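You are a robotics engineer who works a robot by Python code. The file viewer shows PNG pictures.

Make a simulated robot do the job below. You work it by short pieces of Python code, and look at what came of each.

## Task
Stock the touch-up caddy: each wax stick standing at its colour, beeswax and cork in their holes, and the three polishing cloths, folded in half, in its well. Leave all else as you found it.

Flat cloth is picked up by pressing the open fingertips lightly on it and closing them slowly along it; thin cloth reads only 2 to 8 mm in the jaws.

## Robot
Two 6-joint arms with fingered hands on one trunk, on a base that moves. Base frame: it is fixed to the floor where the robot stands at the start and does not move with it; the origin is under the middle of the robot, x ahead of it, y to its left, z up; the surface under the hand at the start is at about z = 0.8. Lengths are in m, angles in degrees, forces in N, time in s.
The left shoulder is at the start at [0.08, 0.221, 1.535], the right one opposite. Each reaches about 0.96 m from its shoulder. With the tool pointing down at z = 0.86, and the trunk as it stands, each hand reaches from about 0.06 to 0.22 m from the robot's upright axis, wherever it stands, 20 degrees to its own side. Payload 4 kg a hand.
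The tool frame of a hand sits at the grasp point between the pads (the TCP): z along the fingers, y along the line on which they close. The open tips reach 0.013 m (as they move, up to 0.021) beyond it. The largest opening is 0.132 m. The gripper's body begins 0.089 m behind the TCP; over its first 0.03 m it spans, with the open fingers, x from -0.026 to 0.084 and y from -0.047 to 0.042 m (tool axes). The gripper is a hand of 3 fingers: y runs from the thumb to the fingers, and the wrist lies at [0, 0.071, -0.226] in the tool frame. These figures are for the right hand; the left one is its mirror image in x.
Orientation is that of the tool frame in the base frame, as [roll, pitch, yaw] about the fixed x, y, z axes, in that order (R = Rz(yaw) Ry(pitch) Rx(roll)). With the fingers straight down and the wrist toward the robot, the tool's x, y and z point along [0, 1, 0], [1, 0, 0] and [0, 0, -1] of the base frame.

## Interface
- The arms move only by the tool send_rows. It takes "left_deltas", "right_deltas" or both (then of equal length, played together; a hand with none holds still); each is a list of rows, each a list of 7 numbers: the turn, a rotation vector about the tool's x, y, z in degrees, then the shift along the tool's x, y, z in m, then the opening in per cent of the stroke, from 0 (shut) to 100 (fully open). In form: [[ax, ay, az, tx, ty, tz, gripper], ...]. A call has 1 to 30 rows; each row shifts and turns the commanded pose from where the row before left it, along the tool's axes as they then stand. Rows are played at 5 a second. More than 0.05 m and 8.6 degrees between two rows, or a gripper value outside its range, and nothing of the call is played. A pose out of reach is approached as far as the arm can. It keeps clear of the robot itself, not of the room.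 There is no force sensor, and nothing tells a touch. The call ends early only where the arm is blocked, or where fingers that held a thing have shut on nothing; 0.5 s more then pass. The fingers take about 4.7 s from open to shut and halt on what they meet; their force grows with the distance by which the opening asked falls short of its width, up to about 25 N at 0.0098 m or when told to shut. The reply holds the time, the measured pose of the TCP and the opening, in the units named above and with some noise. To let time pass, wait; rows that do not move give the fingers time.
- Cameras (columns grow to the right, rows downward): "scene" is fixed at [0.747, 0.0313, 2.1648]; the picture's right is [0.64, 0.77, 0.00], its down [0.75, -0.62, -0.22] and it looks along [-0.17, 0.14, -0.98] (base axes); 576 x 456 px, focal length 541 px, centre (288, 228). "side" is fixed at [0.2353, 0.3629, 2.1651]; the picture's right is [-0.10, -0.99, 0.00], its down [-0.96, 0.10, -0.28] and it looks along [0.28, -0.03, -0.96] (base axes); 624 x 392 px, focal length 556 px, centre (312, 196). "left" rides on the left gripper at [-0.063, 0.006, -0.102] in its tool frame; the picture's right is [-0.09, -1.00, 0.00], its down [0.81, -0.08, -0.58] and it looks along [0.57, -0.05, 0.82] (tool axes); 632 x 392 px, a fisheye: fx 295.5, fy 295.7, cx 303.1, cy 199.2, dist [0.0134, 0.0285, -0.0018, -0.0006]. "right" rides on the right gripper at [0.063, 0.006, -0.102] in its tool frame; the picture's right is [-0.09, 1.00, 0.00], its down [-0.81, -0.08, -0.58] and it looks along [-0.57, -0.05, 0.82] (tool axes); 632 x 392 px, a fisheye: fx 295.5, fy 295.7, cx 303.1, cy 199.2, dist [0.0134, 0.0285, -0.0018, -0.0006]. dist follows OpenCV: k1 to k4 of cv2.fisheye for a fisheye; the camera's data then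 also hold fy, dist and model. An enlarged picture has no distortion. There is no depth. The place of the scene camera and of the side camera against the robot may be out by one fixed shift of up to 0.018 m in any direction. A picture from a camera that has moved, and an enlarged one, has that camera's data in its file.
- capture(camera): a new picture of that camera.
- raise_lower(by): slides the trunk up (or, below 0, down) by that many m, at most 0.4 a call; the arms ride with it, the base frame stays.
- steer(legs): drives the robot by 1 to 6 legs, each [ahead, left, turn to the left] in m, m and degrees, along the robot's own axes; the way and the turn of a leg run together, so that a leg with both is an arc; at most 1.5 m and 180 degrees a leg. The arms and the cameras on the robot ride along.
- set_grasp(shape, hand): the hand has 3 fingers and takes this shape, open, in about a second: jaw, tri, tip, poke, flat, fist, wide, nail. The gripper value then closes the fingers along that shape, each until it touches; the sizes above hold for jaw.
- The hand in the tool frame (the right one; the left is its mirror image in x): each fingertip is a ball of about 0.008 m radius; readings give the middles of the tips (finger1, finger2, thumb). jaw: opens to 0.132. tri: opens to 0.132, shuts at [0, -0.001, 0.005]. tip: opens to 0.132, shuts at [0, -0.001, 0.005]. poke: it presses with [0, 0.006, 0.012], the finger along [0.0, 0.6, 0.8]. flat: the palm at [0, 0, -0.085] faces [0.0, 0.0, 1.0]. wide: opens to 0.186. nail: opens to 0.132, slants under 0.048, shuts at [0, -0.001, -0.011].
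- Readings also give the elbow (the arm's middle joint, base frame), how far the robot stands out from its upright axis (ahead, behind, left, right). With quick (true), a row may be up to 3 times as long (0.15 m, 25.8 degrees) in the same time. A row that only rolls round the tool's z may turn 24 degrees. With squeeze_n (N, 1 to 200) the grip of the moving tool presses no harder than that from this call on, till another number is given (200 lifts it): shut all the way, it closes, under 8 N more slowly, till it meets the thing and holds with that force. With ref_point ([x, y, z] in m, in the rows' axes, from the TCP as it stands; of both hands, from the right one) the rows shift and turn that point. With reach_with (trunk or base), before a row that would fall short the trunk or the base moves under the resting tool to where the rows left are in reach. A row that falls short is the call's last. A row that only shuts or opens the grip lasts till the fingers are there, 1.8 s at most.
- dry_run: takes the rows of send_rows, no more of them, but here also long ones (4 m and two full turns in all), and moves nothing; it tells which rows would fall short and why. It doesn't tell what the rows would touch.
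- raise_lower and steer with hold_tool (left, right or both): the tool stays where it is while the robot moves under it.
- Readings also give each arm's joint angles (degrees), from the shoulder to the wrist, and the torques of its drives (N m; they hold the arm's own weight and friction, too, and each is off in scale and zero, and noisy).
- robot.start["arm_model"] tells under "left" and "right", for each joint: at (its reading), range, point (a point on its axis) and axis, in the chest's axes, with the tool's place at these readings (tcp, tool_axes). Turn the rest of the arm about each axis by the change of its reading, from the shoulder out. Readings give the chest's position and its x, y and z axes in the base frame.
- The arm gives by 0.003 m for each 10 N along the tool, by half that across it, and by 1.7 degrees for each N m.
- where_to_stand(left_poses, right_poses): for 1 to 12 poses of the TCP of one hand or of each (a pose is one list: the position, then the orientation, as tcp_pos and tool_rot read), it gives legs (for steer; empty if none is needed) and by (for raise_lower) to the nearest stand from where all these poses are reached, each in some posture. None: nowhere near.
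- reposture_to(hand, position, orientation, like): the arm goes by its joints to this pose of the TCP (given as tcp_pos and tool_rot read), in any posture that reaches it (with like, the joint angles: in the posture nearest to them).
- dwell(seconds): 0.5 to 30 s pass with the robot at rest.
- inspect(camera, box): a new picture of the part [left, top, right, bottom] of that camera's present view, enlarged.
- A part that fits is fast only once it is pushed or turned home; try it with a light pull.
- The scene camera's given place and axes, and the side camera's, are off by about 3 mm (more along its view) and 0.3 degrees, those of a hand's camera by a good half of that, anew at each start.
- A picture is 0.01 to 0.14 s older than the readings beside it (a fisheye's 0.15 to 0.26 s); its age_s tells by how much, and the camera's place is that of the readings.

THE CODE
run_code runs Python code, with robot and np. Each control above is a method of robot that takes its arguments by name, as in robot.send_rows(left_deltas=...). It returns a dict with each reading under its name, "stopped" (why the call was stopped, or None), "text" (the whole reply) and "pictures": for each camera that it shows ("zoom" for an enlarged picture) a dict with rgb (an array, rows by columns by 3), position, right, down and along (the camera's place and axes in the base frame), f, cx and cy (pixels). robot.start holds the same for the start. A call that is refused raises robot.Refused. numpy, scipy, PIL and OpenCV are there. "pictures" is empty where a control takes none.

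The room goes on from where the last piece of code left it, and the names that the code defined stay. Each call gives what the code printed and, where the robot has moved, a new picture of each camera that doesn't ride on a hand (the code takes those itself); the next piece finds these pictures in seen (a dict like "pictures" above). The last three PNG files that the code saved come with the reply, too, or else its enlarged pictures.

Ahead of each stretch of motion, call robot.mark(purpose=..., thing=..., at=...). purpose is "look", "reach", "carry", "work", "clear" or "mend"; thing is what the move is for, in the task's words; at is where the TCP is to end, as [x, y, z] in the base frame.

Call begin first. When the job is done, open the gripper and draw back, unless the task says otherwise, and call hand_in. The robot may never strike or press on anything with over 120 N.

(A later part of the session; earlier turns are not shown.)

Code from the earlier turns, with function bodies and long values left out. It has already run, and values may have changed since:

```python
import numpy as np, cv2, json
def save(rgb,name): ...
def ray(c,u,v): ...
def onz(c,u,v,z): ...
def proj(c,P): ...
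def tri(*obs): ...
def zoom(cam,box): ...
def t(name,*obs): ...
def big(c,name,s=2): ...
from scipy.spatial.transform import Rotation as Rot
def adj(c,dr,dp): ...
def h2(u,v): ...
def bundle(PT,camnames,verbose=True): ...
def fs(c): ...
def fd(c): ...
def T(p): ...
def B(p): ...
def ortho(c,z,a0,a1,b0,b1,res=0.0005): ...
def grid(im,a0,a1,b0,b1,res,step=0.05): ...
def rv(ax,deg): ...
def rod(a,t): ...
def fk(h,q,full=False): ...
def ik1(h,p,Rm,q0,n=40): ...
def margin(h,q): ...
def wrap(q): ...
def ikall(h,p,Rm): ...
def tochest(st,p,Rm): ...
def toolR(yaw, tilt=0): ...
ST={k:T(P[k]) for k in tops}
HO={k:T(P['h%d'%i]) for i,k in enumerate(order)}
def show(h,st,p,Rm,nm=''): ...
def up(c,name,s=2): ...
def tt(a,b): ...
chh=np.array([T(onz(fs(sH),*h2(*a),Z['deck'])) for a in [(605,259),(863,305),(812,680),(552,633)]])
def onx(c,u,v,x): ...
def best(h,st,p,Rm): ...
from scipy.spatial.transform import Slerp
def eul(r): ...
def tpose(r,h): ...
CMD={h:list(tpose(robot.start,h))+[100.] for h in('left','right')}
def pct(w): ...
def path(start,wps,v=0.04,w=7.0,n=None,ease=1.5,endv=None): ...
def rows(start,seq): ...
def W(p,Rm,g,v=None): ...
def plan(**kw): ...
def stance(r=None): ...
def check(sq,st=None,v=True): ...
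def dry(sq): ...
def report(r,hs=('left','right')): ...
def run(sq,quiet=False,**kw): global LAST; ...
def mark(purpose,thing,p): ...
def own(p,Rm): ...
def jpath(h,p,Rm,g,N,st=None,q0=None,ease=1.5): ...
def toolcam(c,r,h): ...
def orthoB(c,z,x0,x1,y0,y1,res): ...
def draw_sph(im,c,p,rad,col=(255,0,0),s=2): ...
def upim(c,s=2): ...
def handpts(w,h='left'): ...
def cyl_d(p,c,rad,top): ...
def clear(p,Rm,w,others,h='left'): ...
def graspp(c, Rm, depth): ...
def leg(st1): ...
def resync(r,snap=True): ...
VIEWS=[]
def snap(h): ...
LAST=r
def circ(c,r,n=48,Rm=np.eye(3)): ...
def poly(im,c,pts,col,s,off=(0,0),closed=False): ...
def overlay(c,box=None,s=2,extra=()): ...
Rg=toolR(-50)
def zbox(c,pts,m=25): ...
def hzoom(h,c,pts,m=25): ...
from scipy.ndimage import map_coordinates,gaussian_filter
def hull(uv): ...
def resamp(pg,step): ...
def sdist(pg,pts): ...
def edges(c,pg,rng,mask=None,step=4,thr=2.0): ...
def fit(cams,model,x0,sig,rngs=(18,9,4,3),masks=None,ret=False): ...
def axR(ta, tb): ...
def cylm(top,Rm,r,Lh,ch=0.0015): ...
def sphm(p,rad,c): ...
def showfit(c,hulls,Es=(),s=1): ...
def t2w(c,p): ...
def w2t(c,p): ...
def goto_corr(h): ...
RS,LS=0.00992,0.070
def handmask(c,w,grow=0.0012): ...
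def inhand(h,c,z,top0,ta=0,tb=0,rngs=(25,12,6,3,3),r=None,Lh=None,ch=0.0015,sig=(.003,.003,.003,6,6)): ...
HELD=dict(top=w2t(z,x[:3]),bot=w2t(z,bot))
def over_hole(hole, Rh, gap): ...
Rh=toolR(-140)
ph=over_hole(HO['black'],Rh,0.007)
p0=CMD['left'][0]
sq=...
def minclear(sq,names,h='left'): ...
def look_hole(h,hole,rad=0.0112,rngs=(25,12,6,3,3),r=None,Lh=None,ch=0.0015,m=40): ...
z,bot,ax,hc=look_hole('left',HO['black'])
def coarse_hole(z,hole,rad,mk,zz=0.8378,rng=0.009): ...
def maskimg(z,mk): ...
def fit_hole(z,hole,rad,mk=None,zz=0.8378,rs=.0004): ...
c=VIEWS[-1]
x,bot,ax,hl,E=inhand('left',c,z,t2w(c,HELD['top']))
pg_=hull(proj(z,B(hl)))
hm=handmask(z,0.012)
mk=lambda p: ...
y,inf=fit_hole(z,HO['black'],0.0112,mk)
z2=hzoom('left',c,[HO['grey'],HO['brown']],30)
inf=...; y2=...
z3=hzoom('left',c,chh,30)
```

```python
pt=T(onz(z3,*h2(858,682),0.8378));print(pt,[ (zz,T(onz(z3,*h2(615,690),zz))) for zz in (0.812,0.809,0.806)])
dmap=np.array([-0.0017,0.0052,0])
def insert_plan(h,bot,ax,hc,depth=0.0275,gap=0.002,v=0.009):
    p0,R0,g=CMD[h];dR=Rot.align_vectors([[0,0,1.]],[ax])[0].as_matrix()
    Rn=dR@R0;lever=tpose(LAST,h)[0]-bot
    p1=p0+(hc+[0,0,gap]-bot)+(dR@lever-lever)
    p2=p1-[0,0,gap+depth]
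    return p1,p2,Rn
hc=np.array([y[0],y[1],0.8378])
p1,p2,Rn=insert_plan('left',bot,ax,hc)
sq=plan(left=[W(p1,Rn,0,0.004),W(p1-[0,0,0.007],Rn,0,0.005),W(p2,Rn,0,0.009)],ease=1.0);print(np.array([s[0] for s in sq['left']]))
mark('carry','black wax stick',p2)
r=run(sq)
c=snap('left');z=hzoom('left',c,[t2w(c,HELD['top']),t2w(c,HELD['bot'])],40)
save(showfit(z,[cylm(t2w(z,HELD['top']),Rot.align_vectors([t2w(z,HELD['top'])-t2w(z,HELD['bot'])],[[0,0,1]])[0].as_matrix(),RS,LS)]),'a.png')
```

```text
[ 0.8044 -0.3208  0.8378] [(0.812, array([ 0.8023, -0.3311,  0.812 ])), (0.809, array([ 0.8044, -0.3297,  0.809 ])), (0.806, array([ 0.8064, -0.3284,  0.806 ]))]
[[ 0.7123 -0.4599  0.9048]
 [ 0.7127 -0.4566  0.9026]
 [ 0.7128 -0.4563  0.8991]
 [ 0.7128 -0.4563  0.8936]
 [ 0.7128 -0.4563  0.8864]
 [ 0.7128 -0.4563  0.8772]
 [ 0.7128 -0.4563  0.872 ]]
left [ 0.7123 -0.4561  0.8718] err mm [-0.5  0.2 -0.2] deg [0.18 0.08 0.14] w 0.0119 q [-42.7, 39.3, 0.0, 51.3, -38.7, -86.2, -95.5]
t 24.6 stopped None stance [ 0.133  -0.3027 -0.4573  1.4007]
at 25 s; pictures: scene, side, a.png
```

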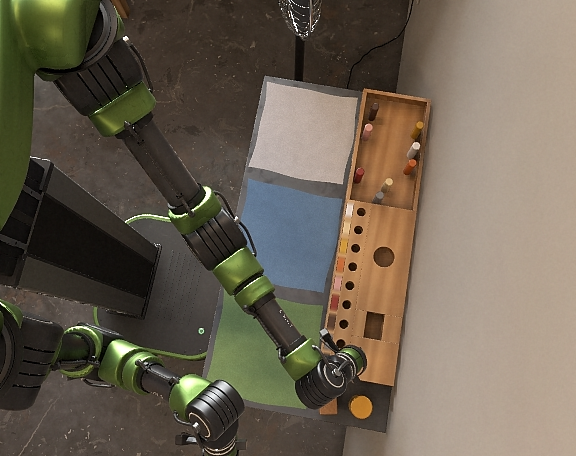

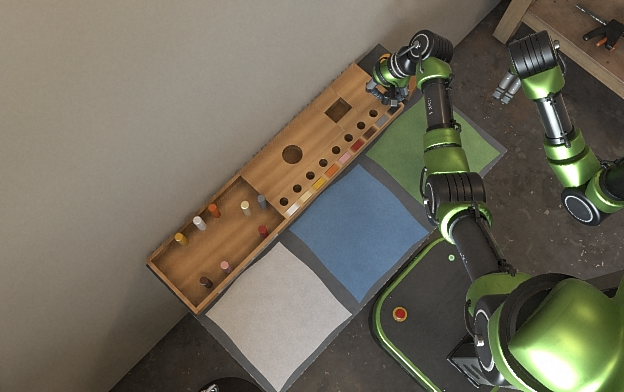

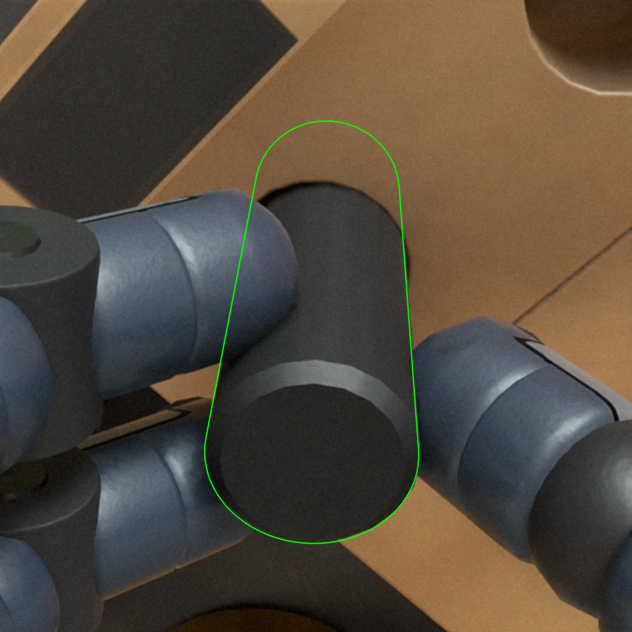

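```python
for k in HO: HO[k]=HO[k]+dmap
HO['black']=hc.copy()
CAMOFF=np.array([0.0012,0,0]);G_OPEN=pct(0.027)
PLACED={'black':np.array([*hc[:2],0.8795])};ST.pop('black')
def options(nm,tilts=(0,),yaws=range(-170,-45,10)):
    oth=[ST[k] for k in ST if k!=nm]+list(PLACED.values())
    for tl in tilts:
        o=[]
        for yw in yaws:
            Rm=toolR(yw,tl);p=graspp(ST[nm],Rm,0.011);ds,dw=clear(p,Rm,0.026,oth);s=[q for q in ikall('left',*tochest(stance(),p,Rm)) if q[5]<0]
            o.append((yw,round(ds*1000),round(dw*1000),round(margin('left',s[0])) if s and s[0][6]<0 else -99))
        print(nm,tl,o)
options('grey')
def sweep(sq,oth,h='left'):
    return [tuple(np.round(np.array(clear(p,Rm,g*0.00132,oth,h))*1000).astype(int).tolist()) for p,Rm,g in sq[h]]
```

```text
grey 0 [(-170, 16, 43, -1), (-160, 11, 45, 11), (-150, 5, 49, 22), (-140, 0, 55, 33), (-130, -5, 61, 37), (-120, -8, 65, 32), (-110, -8, 65, 26), (-100, -5, 56, 21), (-90, 0, 44, 15), (-80, 5, 32, 10), (-70, 11, 20, 5), (-60, 16, 9, 0), (-50, 18, -1, -4)]
at 25 s; pictures: none, as the robot has not moved
```

```python
CUR={}
def release_and_reach(prev,nm,yaw,tilt=0,via=None):
    p0,R0,_=CMD['left'];Rg=toolR(yaw,tilt);pg=graspp(ST[nm],Rg,0.011)+Rg@CAMOFF;ph=pg+[0,0,0.028]
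    mark('clear',prev+' wax stick',p0+[0,0,0.03])
    s1={'left':[(p0,R0,G_OPEN)]}
    run(s1,quiet=True)
    dv=ph-p0;dv[2]=0;u=dv/np.linalg.norm(dv);sl=Slerp([0,1],Rot.from_matrix([R0,Rg]))
    mid=(p0+ph)/2;mid[2]=0.925
    sq=plan(left=[W(p0+[0,0,0.024],R0,G_OPEN,0.02),W(p0+u*0.025+[0,0,0.042],sl(0.04).as_matrix(),G_OPEN,0.03),W(mid,sl(0.5).as_matrix(),G_OPEN,0.045),W(ph-u*0.025+[0,0,0.01],sl(0.97).as_matrix(),G_OPEN,0.045),W(ph,Rg,G_OPEN,0.02)])
    check(sq);sw=sweep(sq,[ST[k] for k in ST]+list(PLACED.values()));print(sw)
    assert min(s[1] for s in sw)>=6
    mark('reach',nm+' wax stick',pg)
    run(sq);CUR.update(nm=nm,Rg=Rg)
    return look_stick(nm)
def look_stick(nm):
    c=snap('left');z=hzoom('left',c,[ST[nm],ST[nm]-[0,0,0.07]],40)
    m=lambda x,c:cylm(np.array([x[0],x[1],x[2]]),np.eye(3),RS,LS)
    x,inf=fit([z],m,ST[nm],[.004,.004,.001],(40,20,10,5,3),[handmask(z,LAST['left_gripper_width'])])
    print(nm,'top',x,'moved mm',np.round((x-ST[nm])*1000,1),'inl',inf['inl'],'/',inf['n'])
    save(showfit(z,[m(x,z)],inf['E']),'a.png');save(overlay(c,s=1),'b.png');CUR['x']=x
release_and_reach('black','grey',-160)
```

```text
left 14 margins [29, 27, 24, 24, 24, 26, 28, 31, 30, 23, 17, 13, 11, 10] end [   2.   15.   94.  -12.  -71. -162.]
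[(4, 89), (8, 89), (20, 87), (31, 83), (63, 78), (99, 73), (99, 68), (99, 63), (99, 58), (72, 53), (39, 49), (23, 46), (15, 45), (13, 45)]
left [ 0.7482 -0.045   0.9019] err mm [-0.1 -0.1 -0.1] deg [-0.1   0.28  0.24] w 0.0269 q [1.9, 14.7, 0.0, 95.3, -12.5, -72.2, -161.4]
t 29.8 stopped None stance [ 0.133  -0.3027 -0.4573  1.4007]
grey top [ 0.7461 -0.043   0.8818] moved mm [-0.1  1.4  1.4] inl 231 / 239
at 30 s; pictures: scene, side, a.png, b.png
```

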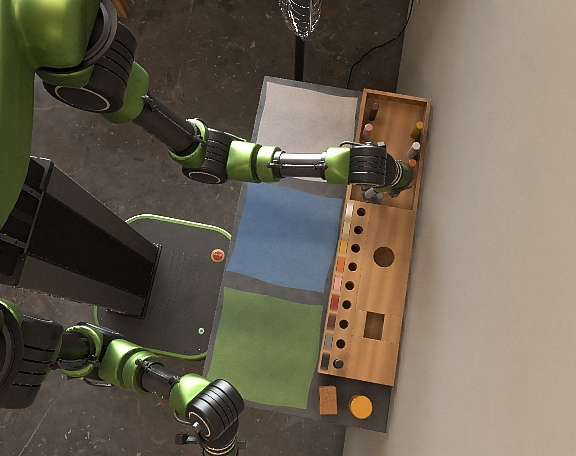

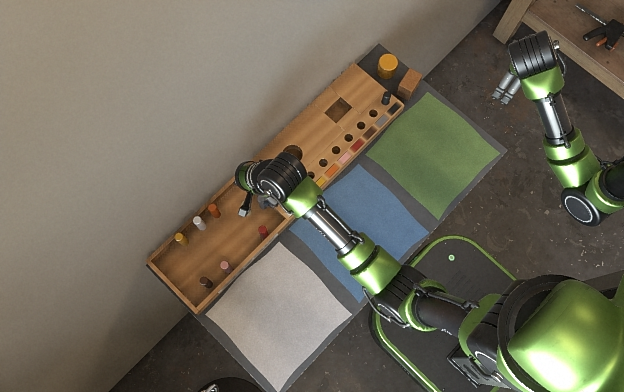

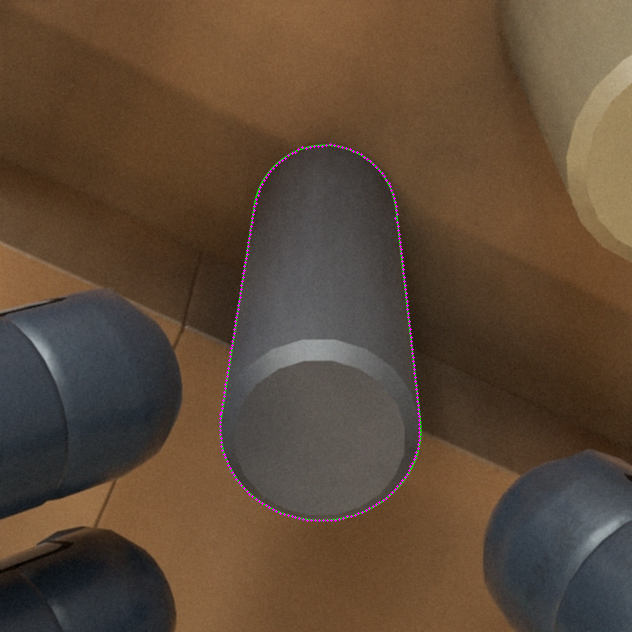

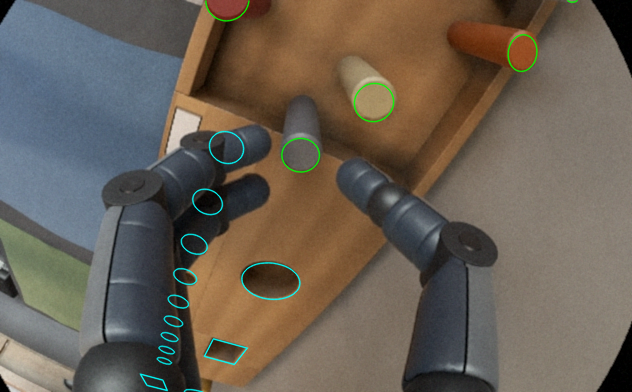

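```python
def look_hole(h,hole,rad=0.0112,rngs=(25,12,6,3,3),r=None,Lh=None,ch=0.0015,m=45):
    c=snap(h);top=t2w(c,HELD['top']);bot=t2w(c,HELD['bot'])
    z=hzoom(h,c,[top,bot,hole],m);ax=(top-bot)/np.linalg.norm(top-bot)
    x,bot,ax,hl,E=inhand(h,c,z,top,np.degrees(np.arcsin(ax[0])),np.degrees(np.arcsin(ax[1])),rngs,r,Lh,ch)
    pg_=hull(proj(z,B(hl)));hm=handmask(z,LAST[h+'_gripper_width'])
    mk=lambda p:(sdist(pg_,p)<6)|hm(p)
    y,inf=fit_hole(z,hole,rad,mk,rs=0.0002)
    print('hole',y,'inl',inf['inl'],'/',inf['n'],'map diff mm',np.round((y[:2]-hole[:2])*1000,1),'| bottom-hole mm',np.round((bot-[y[0],y[1],0.8378])*1000,1))
    HELD.update(top=w2t(z,x[:3]),bot=w2t(z,bot))
    save(showfit(z,[hl,circ([y[0],y[1],0.8378],y[2])],E+inf['E']),'a.png');save(np.asarray(c['rgb']),'b.png')
    CUR.update(bot=bot,ax=ax,hc=np.array([y[0],y[1],0.8378]),z=z)
def grab(depth=0.012):
    nm,Rg,x=CUR['nm'],CUR['Rg'],CUR['x']
    pg=graspp(x,Rg,depth)+Rg@CAMOFF-goto_corr('left')*0.6
    sq=plan(left=[W(pg,Rg,G_OPEN,0.012)]);sq['left']+=[(pg,Rg,0.)]*2
    mark('reach',nm+' wax stick',pg);r=run(sq,squeeze_n=9)
    assert 0.008<r['left_gripper_width']<0.019
    c=snap('left');z=hzoom('left',c,[x,x-[0,0,0.07]],45)
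    xx,bot,ax,hl,E=inhand('left',c,z,x,rngs=(35,20,10,5,3));HELD.update(top=w2t(z,xx[:3]),bot=w2t(z,bot));save(showfit(z,[hl],E),'c.png');CUR['ax']=ax
def carry(yawh=-150,lift=0.05,vias=None):
    nm,Rg=CUR['nm'],CUR['Rg'];ST.pop(nm,None)
    Rh=toolR(yawh);axt=HELD['top']-HELD['bot'];axw=Rh@axt/np.linalg.norm(axt)
    if np.degrees(np.arccos(axw[2]))>3: Rh=Rot.align_vectors([[0,0,1.]],[axw])[0].as_matrix()@Rh
    ph=over_hole(HO[nm],Rh,0.007);p0=CMD['left'][0];sl=Slerp([0,1],Rot.from_matrix([Rg,Rh]))
    dv=ph-p0;dv[2]=0;u=dv/np.linalg.norm(dv);mid=(p0+ph)/2;mid[2]=p0[2]+lift+0.003
    wp=vias or [W(p0+[0,0,lift*0.72],Rg,0,0.022),W(p0+u*0.02+[0,0,lift],sl(0.04).as_matrix(),0,0.03),W(mid,sl(0.55).as_matrix(),0,0.045)]
    if vias: wp=[W(p,sl(f).as_matrix(),0,v) for p,f,v in vias]
    sq=plan(left=wp+[W(ph-u*0.012+[0,0,0.009],Rh,0,0.04),W(ph,Rh,0,0.012)])
    oth=[ST[k] for k in ST]+list(PLACED.values())
    check(sq);mc=minclear(sq,oth);sw=sweep(sq,oth);print(mc,sw,np.round([(p+Rm@HELD['bot'])[2] for p,Rm,g in sq['left']],3))
    assert min(mc)>=10 and min(s[1] for s in sw)>=6
    mark('carry',nm+' wax stick',ph-[0,0,0.034]);run(sq)
    look_hole('left',HO[nm])
grab();carry()
```

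```text
left [ 0.7478 -0.0437  0.8724] err mm [-0.5 -0.2 -0.7] deg [-0.1   0.28  0.24] w 0.0119 q [2.1, 13.8, 0.0, 91.6, -12.8, -67.6, -160.5]
t 32.4 stopped None stance [ 0.133  -0.3027 -0.4573  1.4006]
in hand: top [ 0.7445 -0.0423  0.8819] lean [-2.54 -0.04] bottom [ 0.7476 -0.0422  0.812 ] inl 137 / 139 | tool top [-2.4  2.6 -9.5] bot [-1.4 -0.7 60.4]
left 14 margins [11, 10, 11, 15, 20, 27, 32, 31, 29, 28, 27, 28, 28, 29] end [ -39.   31.   71.  -37.  -86. -113.]
[18, 18, 27, 58, 99, 99, 99, 99, 99, 93, 59, 38, 29, 27] [(12, 50), (21, 50), (40, 51), (68, 55), (99, 59), (99, 64), (99, 70), (99, 74), (99, 80), (82, 85), (52, 88), (35, 91), (24, 92), (21, 92)] [0.82  0.839 0.859 0.864 0.865 0.865 0.866 0.865 0.864 0.861 0.857 0.853 0.847 0.845]
left [ 0.7094 -0.4102  0.9045] err mm [-0.5  0.1 -0.7] deg [-0.05  0.09  0.04] w 0.0122 q [-39.6, 30.3, 0.0, 72.0, -37.1, -87.0, -113.0]
t 36.6 stopped None stance [ 0.133  -0.3027 -0.4573  1.4006]
in hand: top [ 0.7062 -0.4093  0.9144] lean [-2.01 -1.29] bottom [ 0.7087 -0.4078  0.8445] inl 141 / 143 | tool top [-2.4  2.4 -9.9] bot [-2.5 -0.7 60. ]
hole [ 0.7099 -0.4094  0.0113] inl 57 / 57 map diff mm [ 0.1 -0.7] | bottom-hole mm [-1.3  1.7  6.7]
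at 37 s; pictures: scene, side, c.png, a.png, b.png
```

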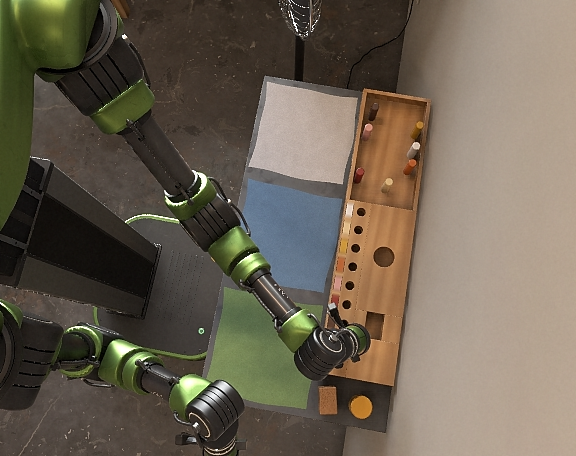

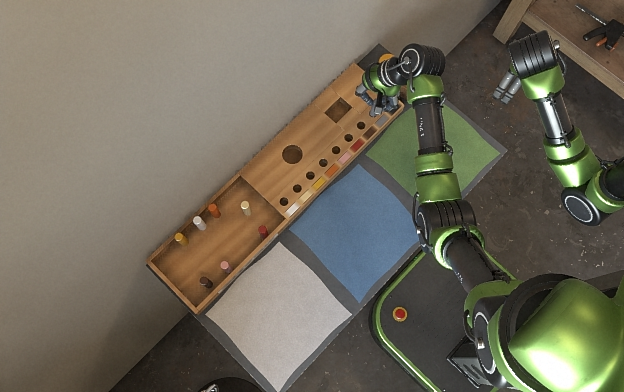

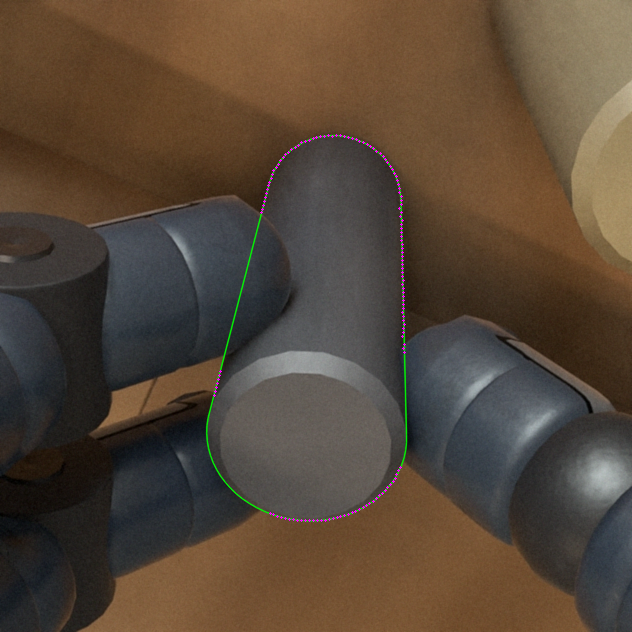

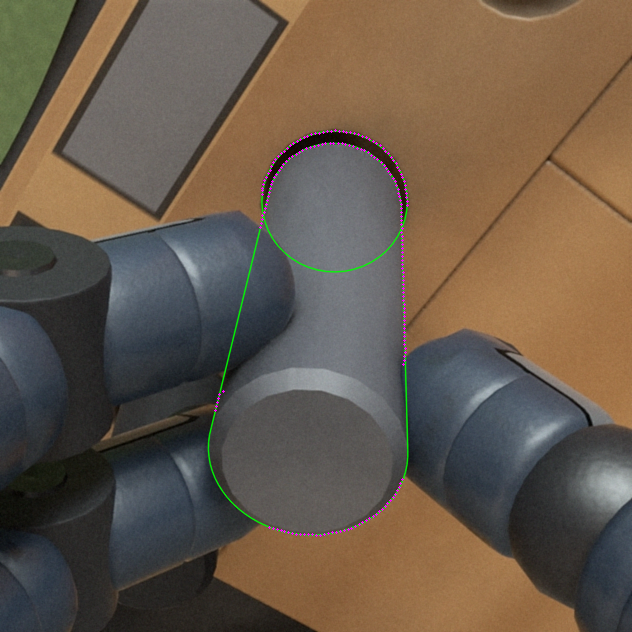

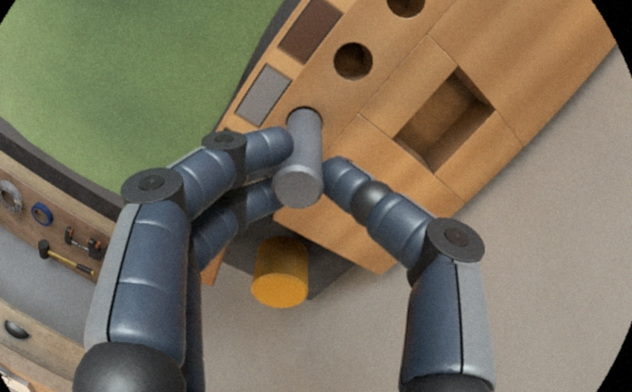

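```python
def insert(depth=0.0272):
    nm=CUR['nm'];p1,p2,Rn=insert_plan('left',CUR['bot'],CUR['ax'],CUR['hc'],depth)
    sq=plan(left=[W(p1,Rn,0,0.004),W(p1-[0,0,0.007],Rn,0,0.005),W(p2,Rn,0,0.009)],ease=1.0)
    oth=[ST[k] for k in ST]+list(PLACED.values());print('clear at release',np.round(np.array(clear(p2,Rn,0.027,oth))*1000))
    mark('carry',nm+' wax stick',p2);run(sq)
    c=snap('left');top=t2w(c,HELD['top']);bot=t2w(c,HELD['bot']);z=hzoom('left',c,[top,bot],40)
    Rm=Rot.align_vectors([top-bot],[[0,0,1]])[0].as_matrix()
    m=lambda x,c:cylm(x,Rm,RS,0.03)
    hm=handmask(z,LAST['left_gripper_width']);v0=proj(z,B(top-[0,0,0.02]))[0,1]
    x,inf=fit([z],m,top,[.002,.002,.003],(25,12,6,3),[lambda p:hm(p)|(p[:,1]<v0)])
    slip=np.linalg.norm(x-top);print('top now',x,'slip mm',np.round((x-top)*1000,1),inf['inl'],inf['n'])
    save(showfit(z,[cylm(top,Rm,RS,LS)],inf['E']),'c.png')
    PLACED[nm]=np.array([*CUR['hc'][:2],0.8795]);d=CUR['hc']-HO[nm]
    for k in HO:
        if k not in PLACED: HO[k]=HO[k]+0.7*d
    return slip<0.0035
ok=insert();print(ok);options('brown')
```

```text
clear at release [ 7. 82.]
left [ 0.7152 -0.4116  0.8907] err mm [ 1.9 -0.9 19.4] deg [ 0.06 -0.87 -0.06] w 0.0027 q [-38.5, 31.8, 0.0, 67.1, -35.4, -84.0, -111.7]
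t 38.6 stopped None stance [ 0.1329 -0.3027 -0.4573  1.4009]
top now [ 0.7162 -0.4194  0.8903] slip mm [  4.1  -8.9 -10.4] 10 15
False
brown 0 [(-170, 26, 88, -99), (-160, 22, 90, -99), (-150, 16, 94, -7), (-140, 10, 100, 6), (-130, 6, 107, 18), (-120, 3, 110, 29), (-110, 3, 110, 39), (-100, 6, 101, 36), (-90, 4, 89, 31), (-80, 2, 77, 25), (-70, 3, 65, 20), (-60, 7, 54, 14), (-50, 13, 45, 9)]
at 39 s; pictures: scene, side, c.png
```

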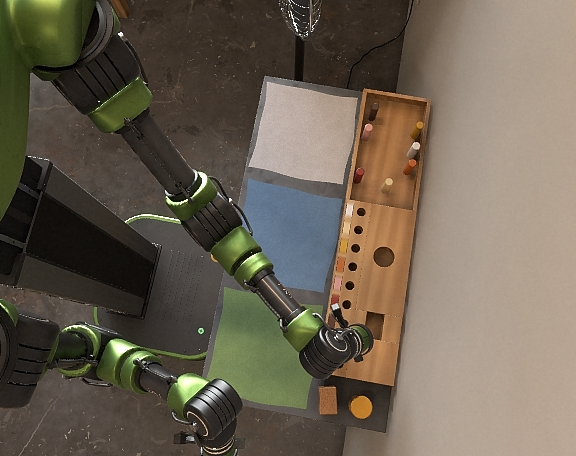

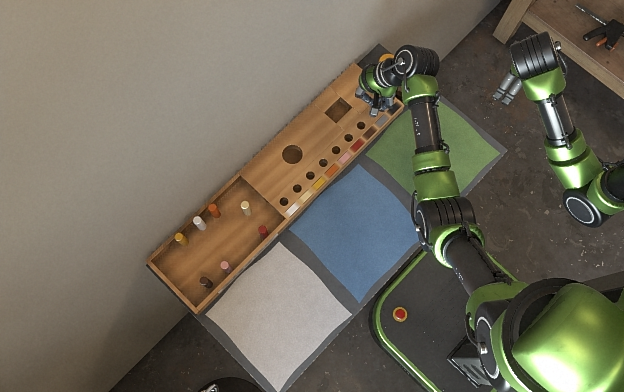

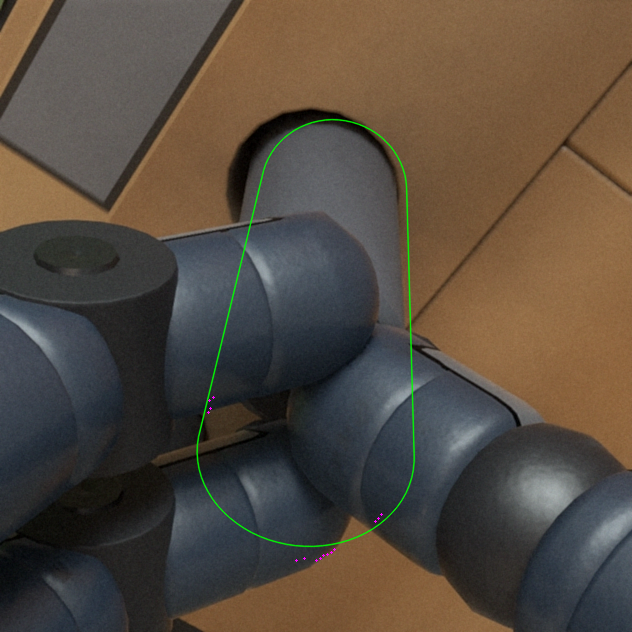

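```python
print(LAST['text'])
c=VIEWS[-1];big(c,'b.png')
p0,R0,_=CMD['left'];pu=p0+[0,0,0.036]
robot.mark(purpose='mend',thing='grey wax stick',at=B(pu).tolist())
sq={'left':[(p0+[0,0,0.018],R0,0.),(p0+[0,0,0.030],R0,0.),(pu,R0,G_OPEN*0.5)]}
r=run(sq);print(r['text'])
c=snap('left');z=hzoom('left',c,[PLACED['grey'],CUR['hc']],60);save(showfit(z,[cylm(PLACED['grey'],np.eye(3),RS,0.042)],s=2),'a.png')
```

```text
time_s: 38.6
left_tcp_pos: [0.8118, 0.1481, 0.8907]
left_tool_rot: [178.4, -0.5, -19.8]
left_gripper_width: 0.0027
left_shape: jaw
left_fingertips: [[-0.0122, 0.0025, 0.0014], [0.0117, 0.0038, 0.0024], [0.0004, -0.0027, 0.0001]]
left_joint angles: [-38.5, 31.8, 0.0, 67.1, -35.4, -84.0, -111.7]
left_joint torques: [-0.45, -2.07, 0.19, -7.46, 2.0, -0.12, 0.28]
left_elbow: [0.446, 0.082, 1.102]
right_tcp_pos: [0.7897, -0.1638, 0.9823]
right_tool_rot: [-179.8, 0.0, -130.1]
right_gripper_width: 0.0748
right_shape: jaw
right_fingertips: [[0.0115, 0.0456, 0.005], [-0.0117, 0.0458, 0.0048], [-0.0006, -0.046, 0.0037]]
right_joint angles: [8.2, -7.7, 0.0, 136.1, -40.3, -108.5, -128.5]
right_joint torques: [-0.55, 6.87, 0.82, 6.55, -0.56, 0.14, -0.15]
right_elbow: [0.488, -0.269, 1.024]
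left joints allow a turn about the tool's z of: [50.0, -70.0]
trunk travel left (down, up): [-0.653, 0.187]
robot x, y, heading: [0.297, -0.1451, 39.8]
stands out: [0.64, 0.29, 0.32, 0.41]
chest position: [0.2941, -0.1455, 1.4009]
chest axes: [[0.7685, 0.6398, 0.002], [-0.6398, 0.7685, 0.0001], [-0.0014, -0.0013, 1.0]]
left [ 0.7135 -0.4107  0.9066] err mm [ 0.2 -0.  -0.7] deg [0.23 0.03 0.04] w 0.0126 q [-38.6, 31.5, 0.0, 70.8, -34.9, -87.3, -113.9]
t 39.9 stopped None stance [ 0.1329 -0.3028 -0.4573  1.4006]
time_s: 39.9
left_tcp_pos: [0.8099, 0.1477, 0.9066]
left_tool_rot: [177.7, 0.1, -19.7]
left_gripper_width: 0.0126
left_shape: jaw
left_fingertips: [[-0.0117, 0.0144, 0.0061], [0.0113, 0.0145, 0.0067], [0.0006, -0.0155, 0.0041]]
left_joint angles: [-38.6, 31.5, 0.0, 70.8, -34.9, -87.3, -113.9]
left_joint torques: [0.3, 19.43, 0.24, 7.45, -0.44, 0.03, -0.08]
left_elbow: [0.444, 0.082, 1.101]
right_tcp_pos: [0.7928, -0.1627, 0.9818]
right_tool_rot: [-179.9, -0.2, -130.1]
right_gripper_width: 0.0748
right_shape: jaw
right_fingertips: [[0.0115, 0.0456, 0.005], [-0.0117, 0.0458, 0.0048], [-0.0006, -0.046, 0.0037]]
right_joint angles: [8.3, -7.7, 0.0, 136.4, -40.3, -108.7, -128.7]
right_joint torques: [-0.37, 5.76, 1.34, 6.19, -0.58, 0.29, -0.02]
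right_elbow: [0.488, -0.269, 1.024]
left joints allow a turn about the tool's z of: [50.0, -60.0]
trunk travel left (down, up): [-0.653, 0.187]
robot x, y, heading: [0.2971, -0.1452, 39.8]
stands out: [0.64, 0.29, 0.32, 0.41]
chest position: [0.2994, -0.1429, 1.4006]
chest axes: [[0.7686, 0.6398, -0.0023], [-0.6397, 0.7686, 0.0011], [0.0025, 0.0006, 1.0]]
at 40 s; pictures: scene, side, b.png, a.png
```

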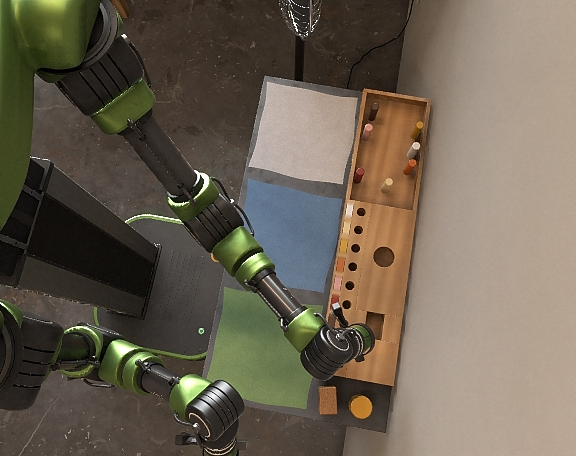

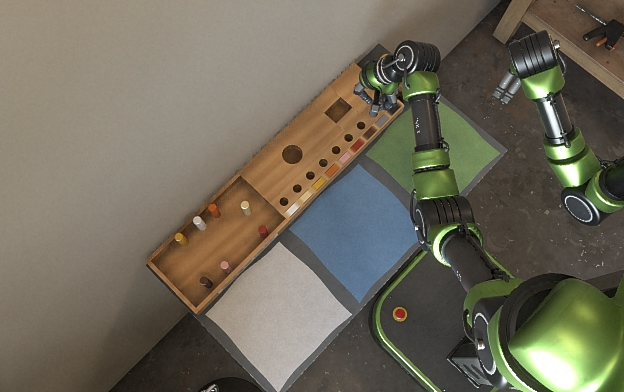

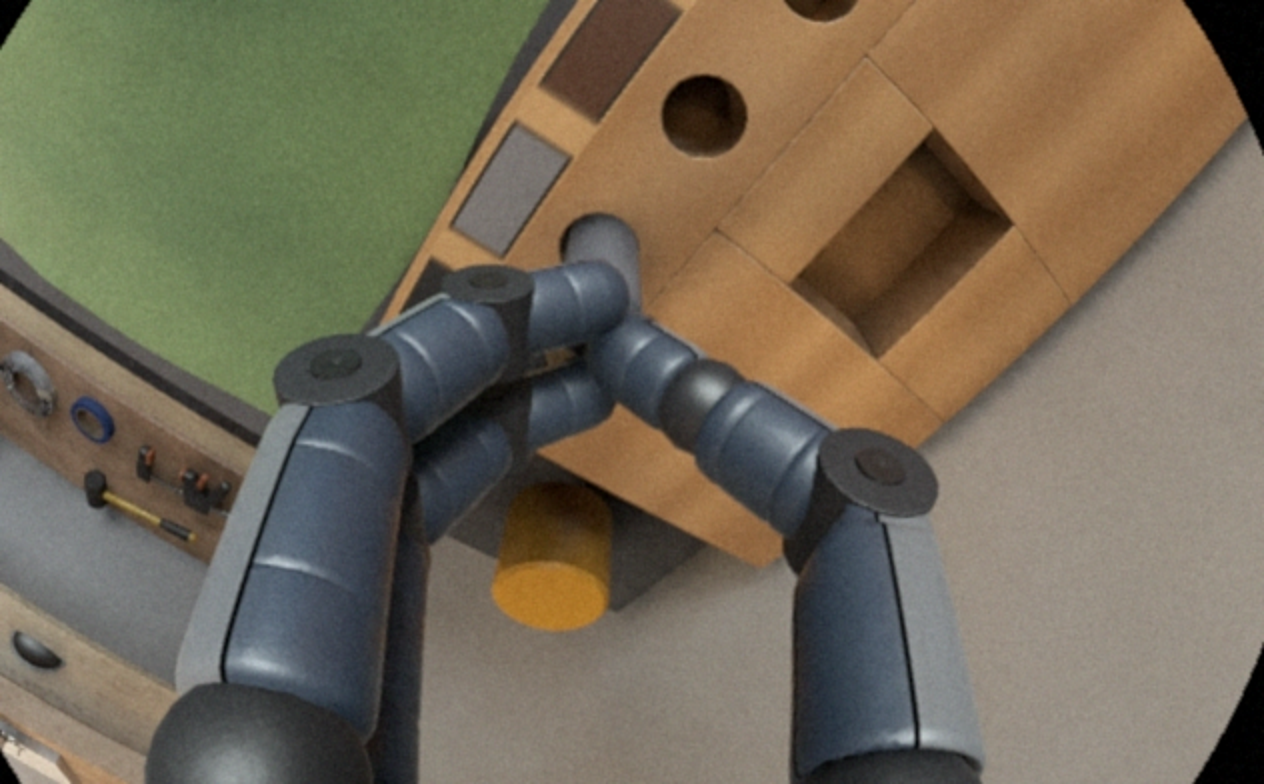

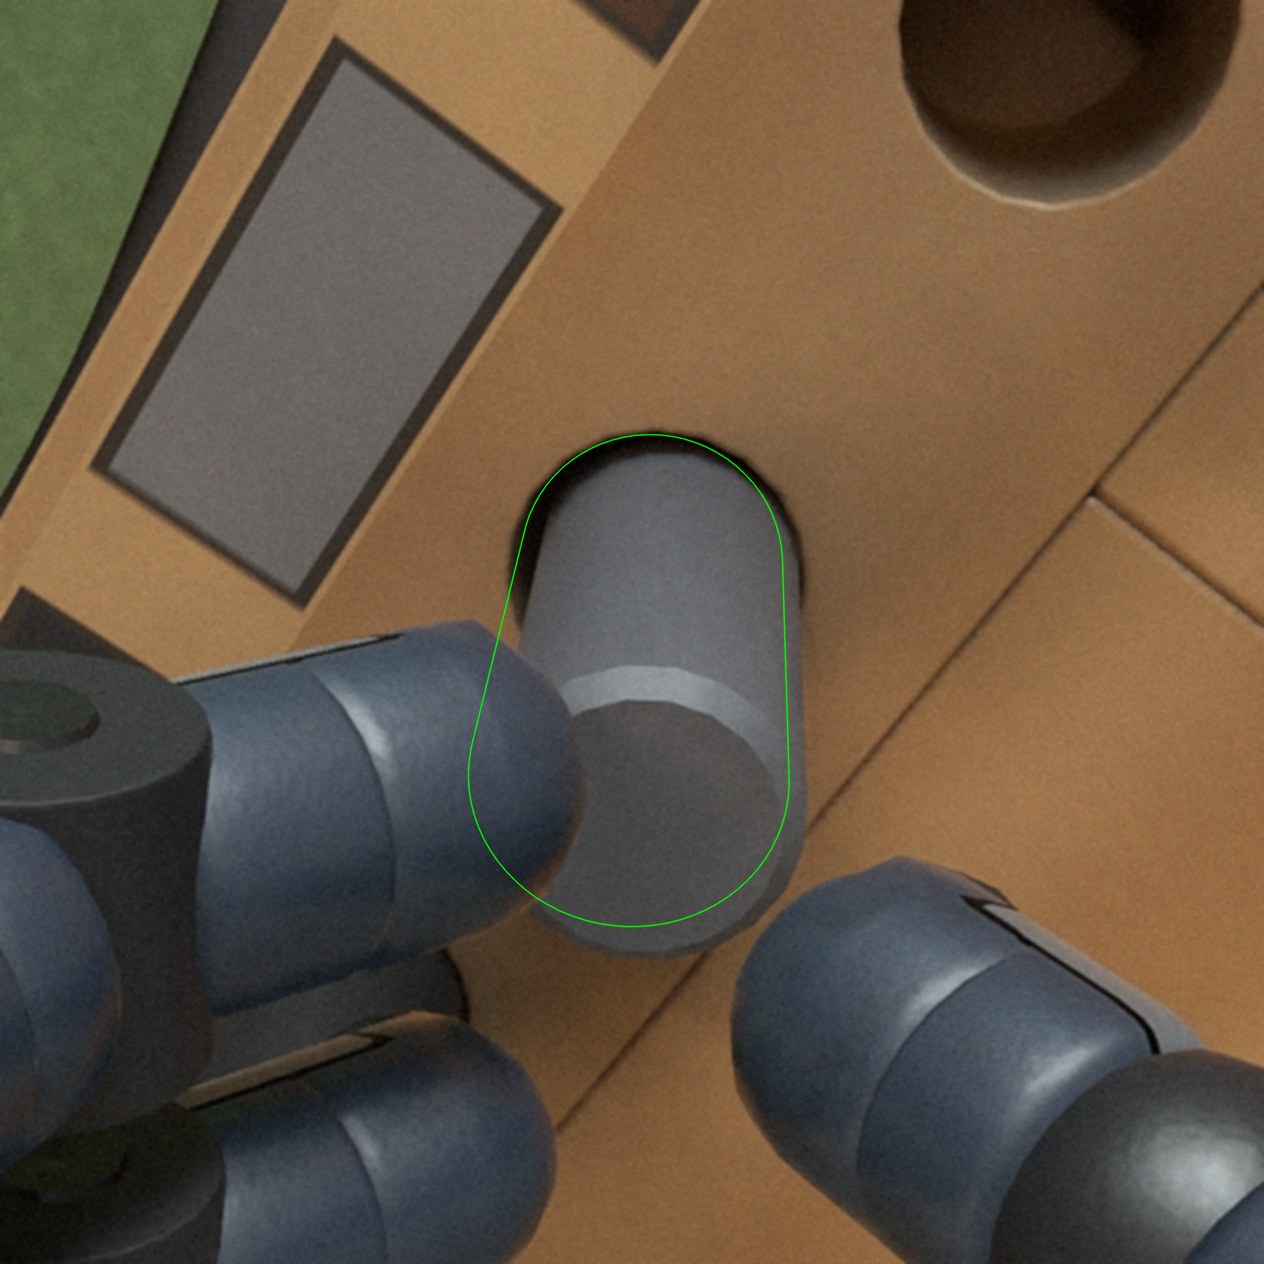

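```python
RS,LS=0.01001,0.0706
def reach(nm,yaw,tilt=0,rise=True):
    p0,R0,g0=CMD['left'];Rg=toolR(yaw,tilt);pg=graspp(ST[nm],Rg,0.011)+Rg@CAMOFF;ph=pg+[0,0,0.028]
    dv=ph-p0;dv[2]=0;u=dv/np.linalg.norm(dv);sl=Slerp([0,1],Rot.from_matrix([R0,Rg]))
    mid=(p0+ph)/2;mid[2]=0.925
    wp=[W([*p0[:2],0.896],R0,G_OPEN,0.02)] if rise else []
    wp+=[W([*(p0+u*0.025)[:2],0.915],sl(0.04).as_matrix(),G_OPEN,0.03),W(mid,sl(0.5).as_matrix(),G_OPEN,0.045),W(ph-u*0.025+[0,0,0.01],sl(0.97).as_matrix(),G_OPEN,0.045),W(ph,Rg,G_OPEN,0.02)]
    sq=plan(left=wp);sq['left']=[(p,Rm,G_OPEN) for p,Rm,g in sq['left']]
    check(sq);sw=sweep(sq,[ST[k] for k in ST]+list(PLACED.values()));print(sw)
    assert min(s[1] for s in sw)>=6
    mark('reach',nm+' wax stick',pg)
    run(sq);CUR.update(nm=nm,Rg=Rg)
    return look_stick(nm)
reach('brown',-137,rise=False)
```

```text
left 20 margins [28, 28, 27, 27, 26, 26, 26, 26, 27, 29, 30, 28, 24, 20, 17, 14, 11, 10, 9, 9] end [  27.   18.   89.  -11.  -70. -163.]
[(18, 82), (20, 82), (21, 83), (23, 83), (34, 84), (62, 85), (99, 86), (99, 88), (99, 89), (99, 90), (77, 92), (50, 93), (32, 94), (28, 96), (41, 97), (26, 99), (21, 100), (18, 100), (15, 101), (13, 101)]
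left [0.703  0.186  0.9018] err mm [-0.1  0.3 -0.2] deg [0.21 0.06 0.04] w 0.0272 q [27.0, 17.7, 0.0, 91.0, -11.3, -70.1, -163.5]
t 45.0 stopped None stance [ 0.133  -0.3027 -0.4573  1.4007]
brown top [0.7012 0.1866 0.8801] moved mm [ 0.2  1.2 -0.3] inl 228 / 238
at 45 s; pictures: scene, side, a.png, b.png
```

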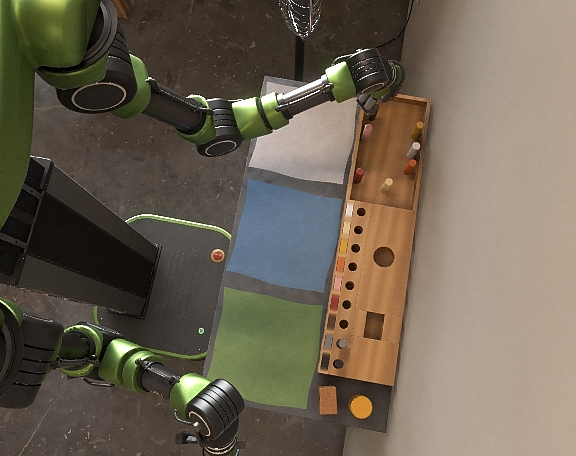

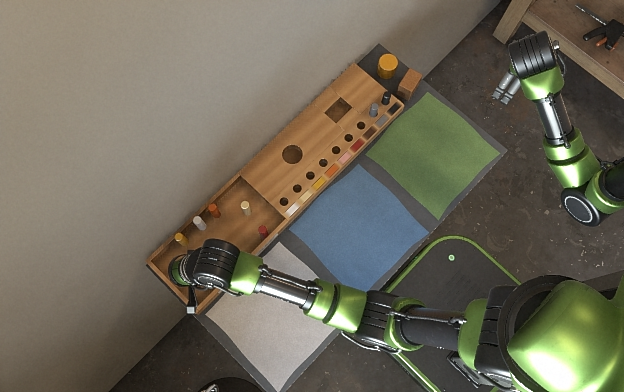

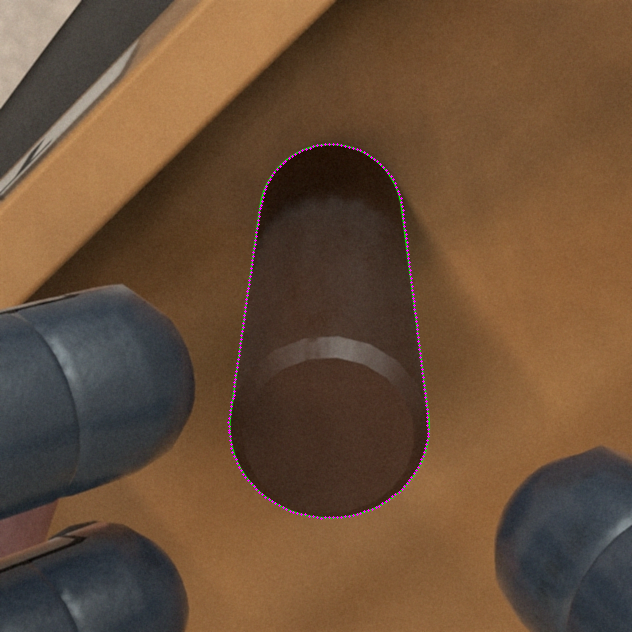

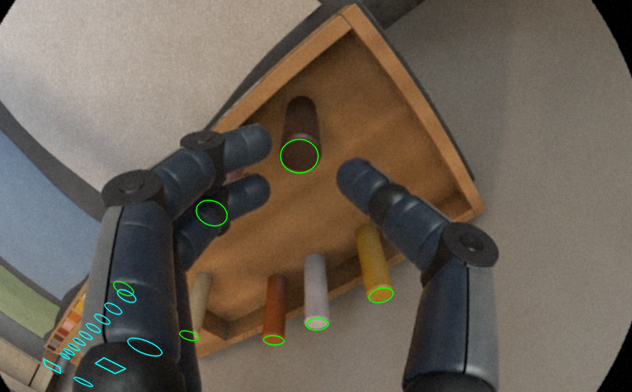

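```python
def mount(h):
    V=[v for v in VIEWS if v['hand']==h]
    pm=np.mean([(v['position']-v.get('tcp0',v['tcp']))@v.get('Rt0',v['Rt']) for v in V],0)
    Rm=Rot.from_matrix([v.get('Rt0',v['Rt']).T@np.c_[v['right'],v['down'],v['along']] for v in V]).mean().as_matrix();return pm,Rm
MOUNT={'left':mount('left')};print(MOUNT)
pm,Rm_=MOUNT['left'];Mx=np.diag([-1,1,1.]);MOUNT['right']=(Mx@pm,Mx@Rm_@np.diag([-1,1,1.]));print(MOUNT['right'],mount('right'))
def snap(h):
    c=dict(robot.capture(camera=h)['pictures'][h]);c['Rt0']=eul(LAST[h+'_tool_rot']);c['tcp0']=np.array(LAST[h+'_tcp_pos']);c['hand']=h
    pm,Rm=MOUNT[h];c['Rt']=Rot.from_matrix(np.c_[c['right'],c['down'],c['along']]).as_matrix()@Rm.T;c['tcp']=c['position']-c['Rt']@pm
    VIEWS.append(c);return c
def grab(depth=0.012):
    nm,Rg,x=CUR['nm'],CUR['Rg'],CUR['x']
    pg=graspp(x,Rg,depth)+Rg@CAMOFF-goto_corr('left')*0.6
    sq=plan(left=[W(pg,Rg,G_OPEN,0.012)]);sq['left']+=[(pg,Rg,0.)]*2
    mark('reach',nm+' wax stick',pg);r=run(sq,squeeze_n=12)
    assert 0.008<r['left_gripper_width']<0.019
    c=snap('left');z=hzoom('left',c,[x,x-[0,0,0.07]],45)
    xx,bot,ax,hl,E=inhand('left',c,z,x,rngs=(35,20,10,5,3));HELD.update(top=w2t(z,xx[:3]),bot=w2t(z,bot));save(showfit(z,[hl],E),'c.png');CUR['ax']=ax
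def carry(yawh=-150,lift=0.05,vias=None,gap=0.005):
    nm,Rg=CUR['nm'],CUR['Rg'];ST.pop(nm,None)
    Rh=toolR(yawh);axt=HELD['top']-HELD['bot'];axw=Rh@axt/np.linalg.norm(axt)
    Rh=Rot.align_vectors([[0,0,1.]],[axw])[0].as_matrix()@Rh
    ph=over_hole(HO[nm],Rh,gap)+[0.0004,0,0.0006];p0=CMD['left'][0];sl=Slerp([0,1],Rot.from_matrix([Rg,Rh]))
    dv=ph-p0;dv[2]=0;u=dv/np.linalg.norm(dv);mid=(p0+ph)/2;mid[2]=p0[2]+lift+0.003
    wp=[W(p0+[0,0,lift*0.72],Rg,0,0.022),W(p0+u*0.02+[0,0,lift],sl(0.04).as_matrix(),0,0.03),W(mid,sl(0.55).as_matrix(),0,0.045)]
    if vias: wp=[W(p,sl(f).as_matrix(),0,v) for p,f,v in vias]
    sq=plan(left=wp+[W(ph-u*0.012+[0,0,0.009],Rh,0,0.04),W(ph,Rh,0,0.010)])
    oth=[ST[k] for k in ST]+list(PLACED.values())
    check(sq);mc=minclear(sq,oth);sw=sweep(sq,oth);print(mc,[s[1] for s in sw],np.round([(p+Rm@HELD['bot'])[2] for p,Rm,g in sq['left']],3))
    assert min(mc)>=10 and min(s[1] for s in sw)>=6
    mark('carry',nm+' wax stick',ph-[0,0,0.033]);run(sq)
    look_hole('left',HO[nm])
grab();p0=CMD['left'][0]
carry(vias=[(p0+[0,0,0.05],0,0.025),(p0+[0.002,-0.025,0.088],0,0.03),([0.712,0.0,p0[2]+0.092],0.15,0.045),([0.712,-0.2,0.94],0.7,0.045)])
```

```text
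{'left': (array([-0.0632,  0.0059, -0.1026]), array([[-0.0935,  0.8143,  0.5728],
       [-0.9956, -0.076 , -0.0545],
       [-0.0009, -0.5754,  0.8179]]))}
(array([ 0.0632,  0.0059, -0.1026]), array([[-0.0935, -0.8143, -0.5728],
       [ 0.9956, -0.076 , -0.0545],
       [ 0.0009, -0.5754,  0.8179]])) (array([ 0.0629,  0.0045, -0.102 ]), array([[-0.0924, -0.814 , -0.5735],
       [ 0.9957, -0.0761, -0.0524],
       [-0.001 , -0.5759,  0.8175]]))
left [0.7031 0.1869 0.8723] err mm [-0.3  0.1 -0.8] deg [0.21 0.06 0.04] w 0.0122 q [27.1, 16.9, 0.0, 87.1, -11.7, -65.5, -162.6]
t 48.1 stopped None stance [ 0.133  -0.3027 -0.4573  1.4007]
in hand: top [0.7001 0.187  0.8806] lean [-2.69 -1.76] bottom [0.7034 0.1892 0.8101] inl 143 / 143 | tool top [-2.2  2.1 -8.2] bot [-1.2 -1.7 62.3]
left 20 margins [9, 8, 8, 8, 10, 13, 17, 21, 24, 26, 25, 25, 25, 24, 24, 25, 26, 27, 27, 27] end [ -34.   28.   77.  -33.  -88. -119.]
[43, 43, 43, 31, 19, 21, 37, 22, 22, 50, 88, 99, 99, 99, 99, 82, 50, 35, 28, 27] [105, 105, 105, 104, 102, 100, 97, 95, 95, 94, 93, 92, 91, 90, 89, 88, 88, 88, 88, 88] [0.818 0.839 0.862 0.89  0.9   0.901 0.902 0.903 0.902 0.899 0.893 0.887 0.88  0.874 0.868 0.862 0.856 0.85  0.845 0.843]
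left [ 0.7116 -0.3624  0.9048] err mm [-1.   0.6 -0.9] deg [ 0.04 -0.06 -0.04] w 0.0129 q [-34.6, 26.9, 0.0, 78.0, -33.4, -88.2, -119.2]
t 53.2 stopped None stance [ 0.133  -0.3027 -0.4573  1.4005]
in hand: top [ 0.7096 -0.3615  0.9128] lean [ 1.31 -0.04] bottom [ 0.708  -0.3614  0.8422] inl 145 / 147 | tool top [-1.8  1.5 -8. ] bot [-1.7 -0.8 62.5]
hole [ 0.7097 -0.3615  0.0113] inl 51 / 51 map diff mm [-0.   0.5] | bottom-hole mm [-1.7  0.1  4.4]
at 53 s; pictures: scene, side, c.png, a.png, b.png
```

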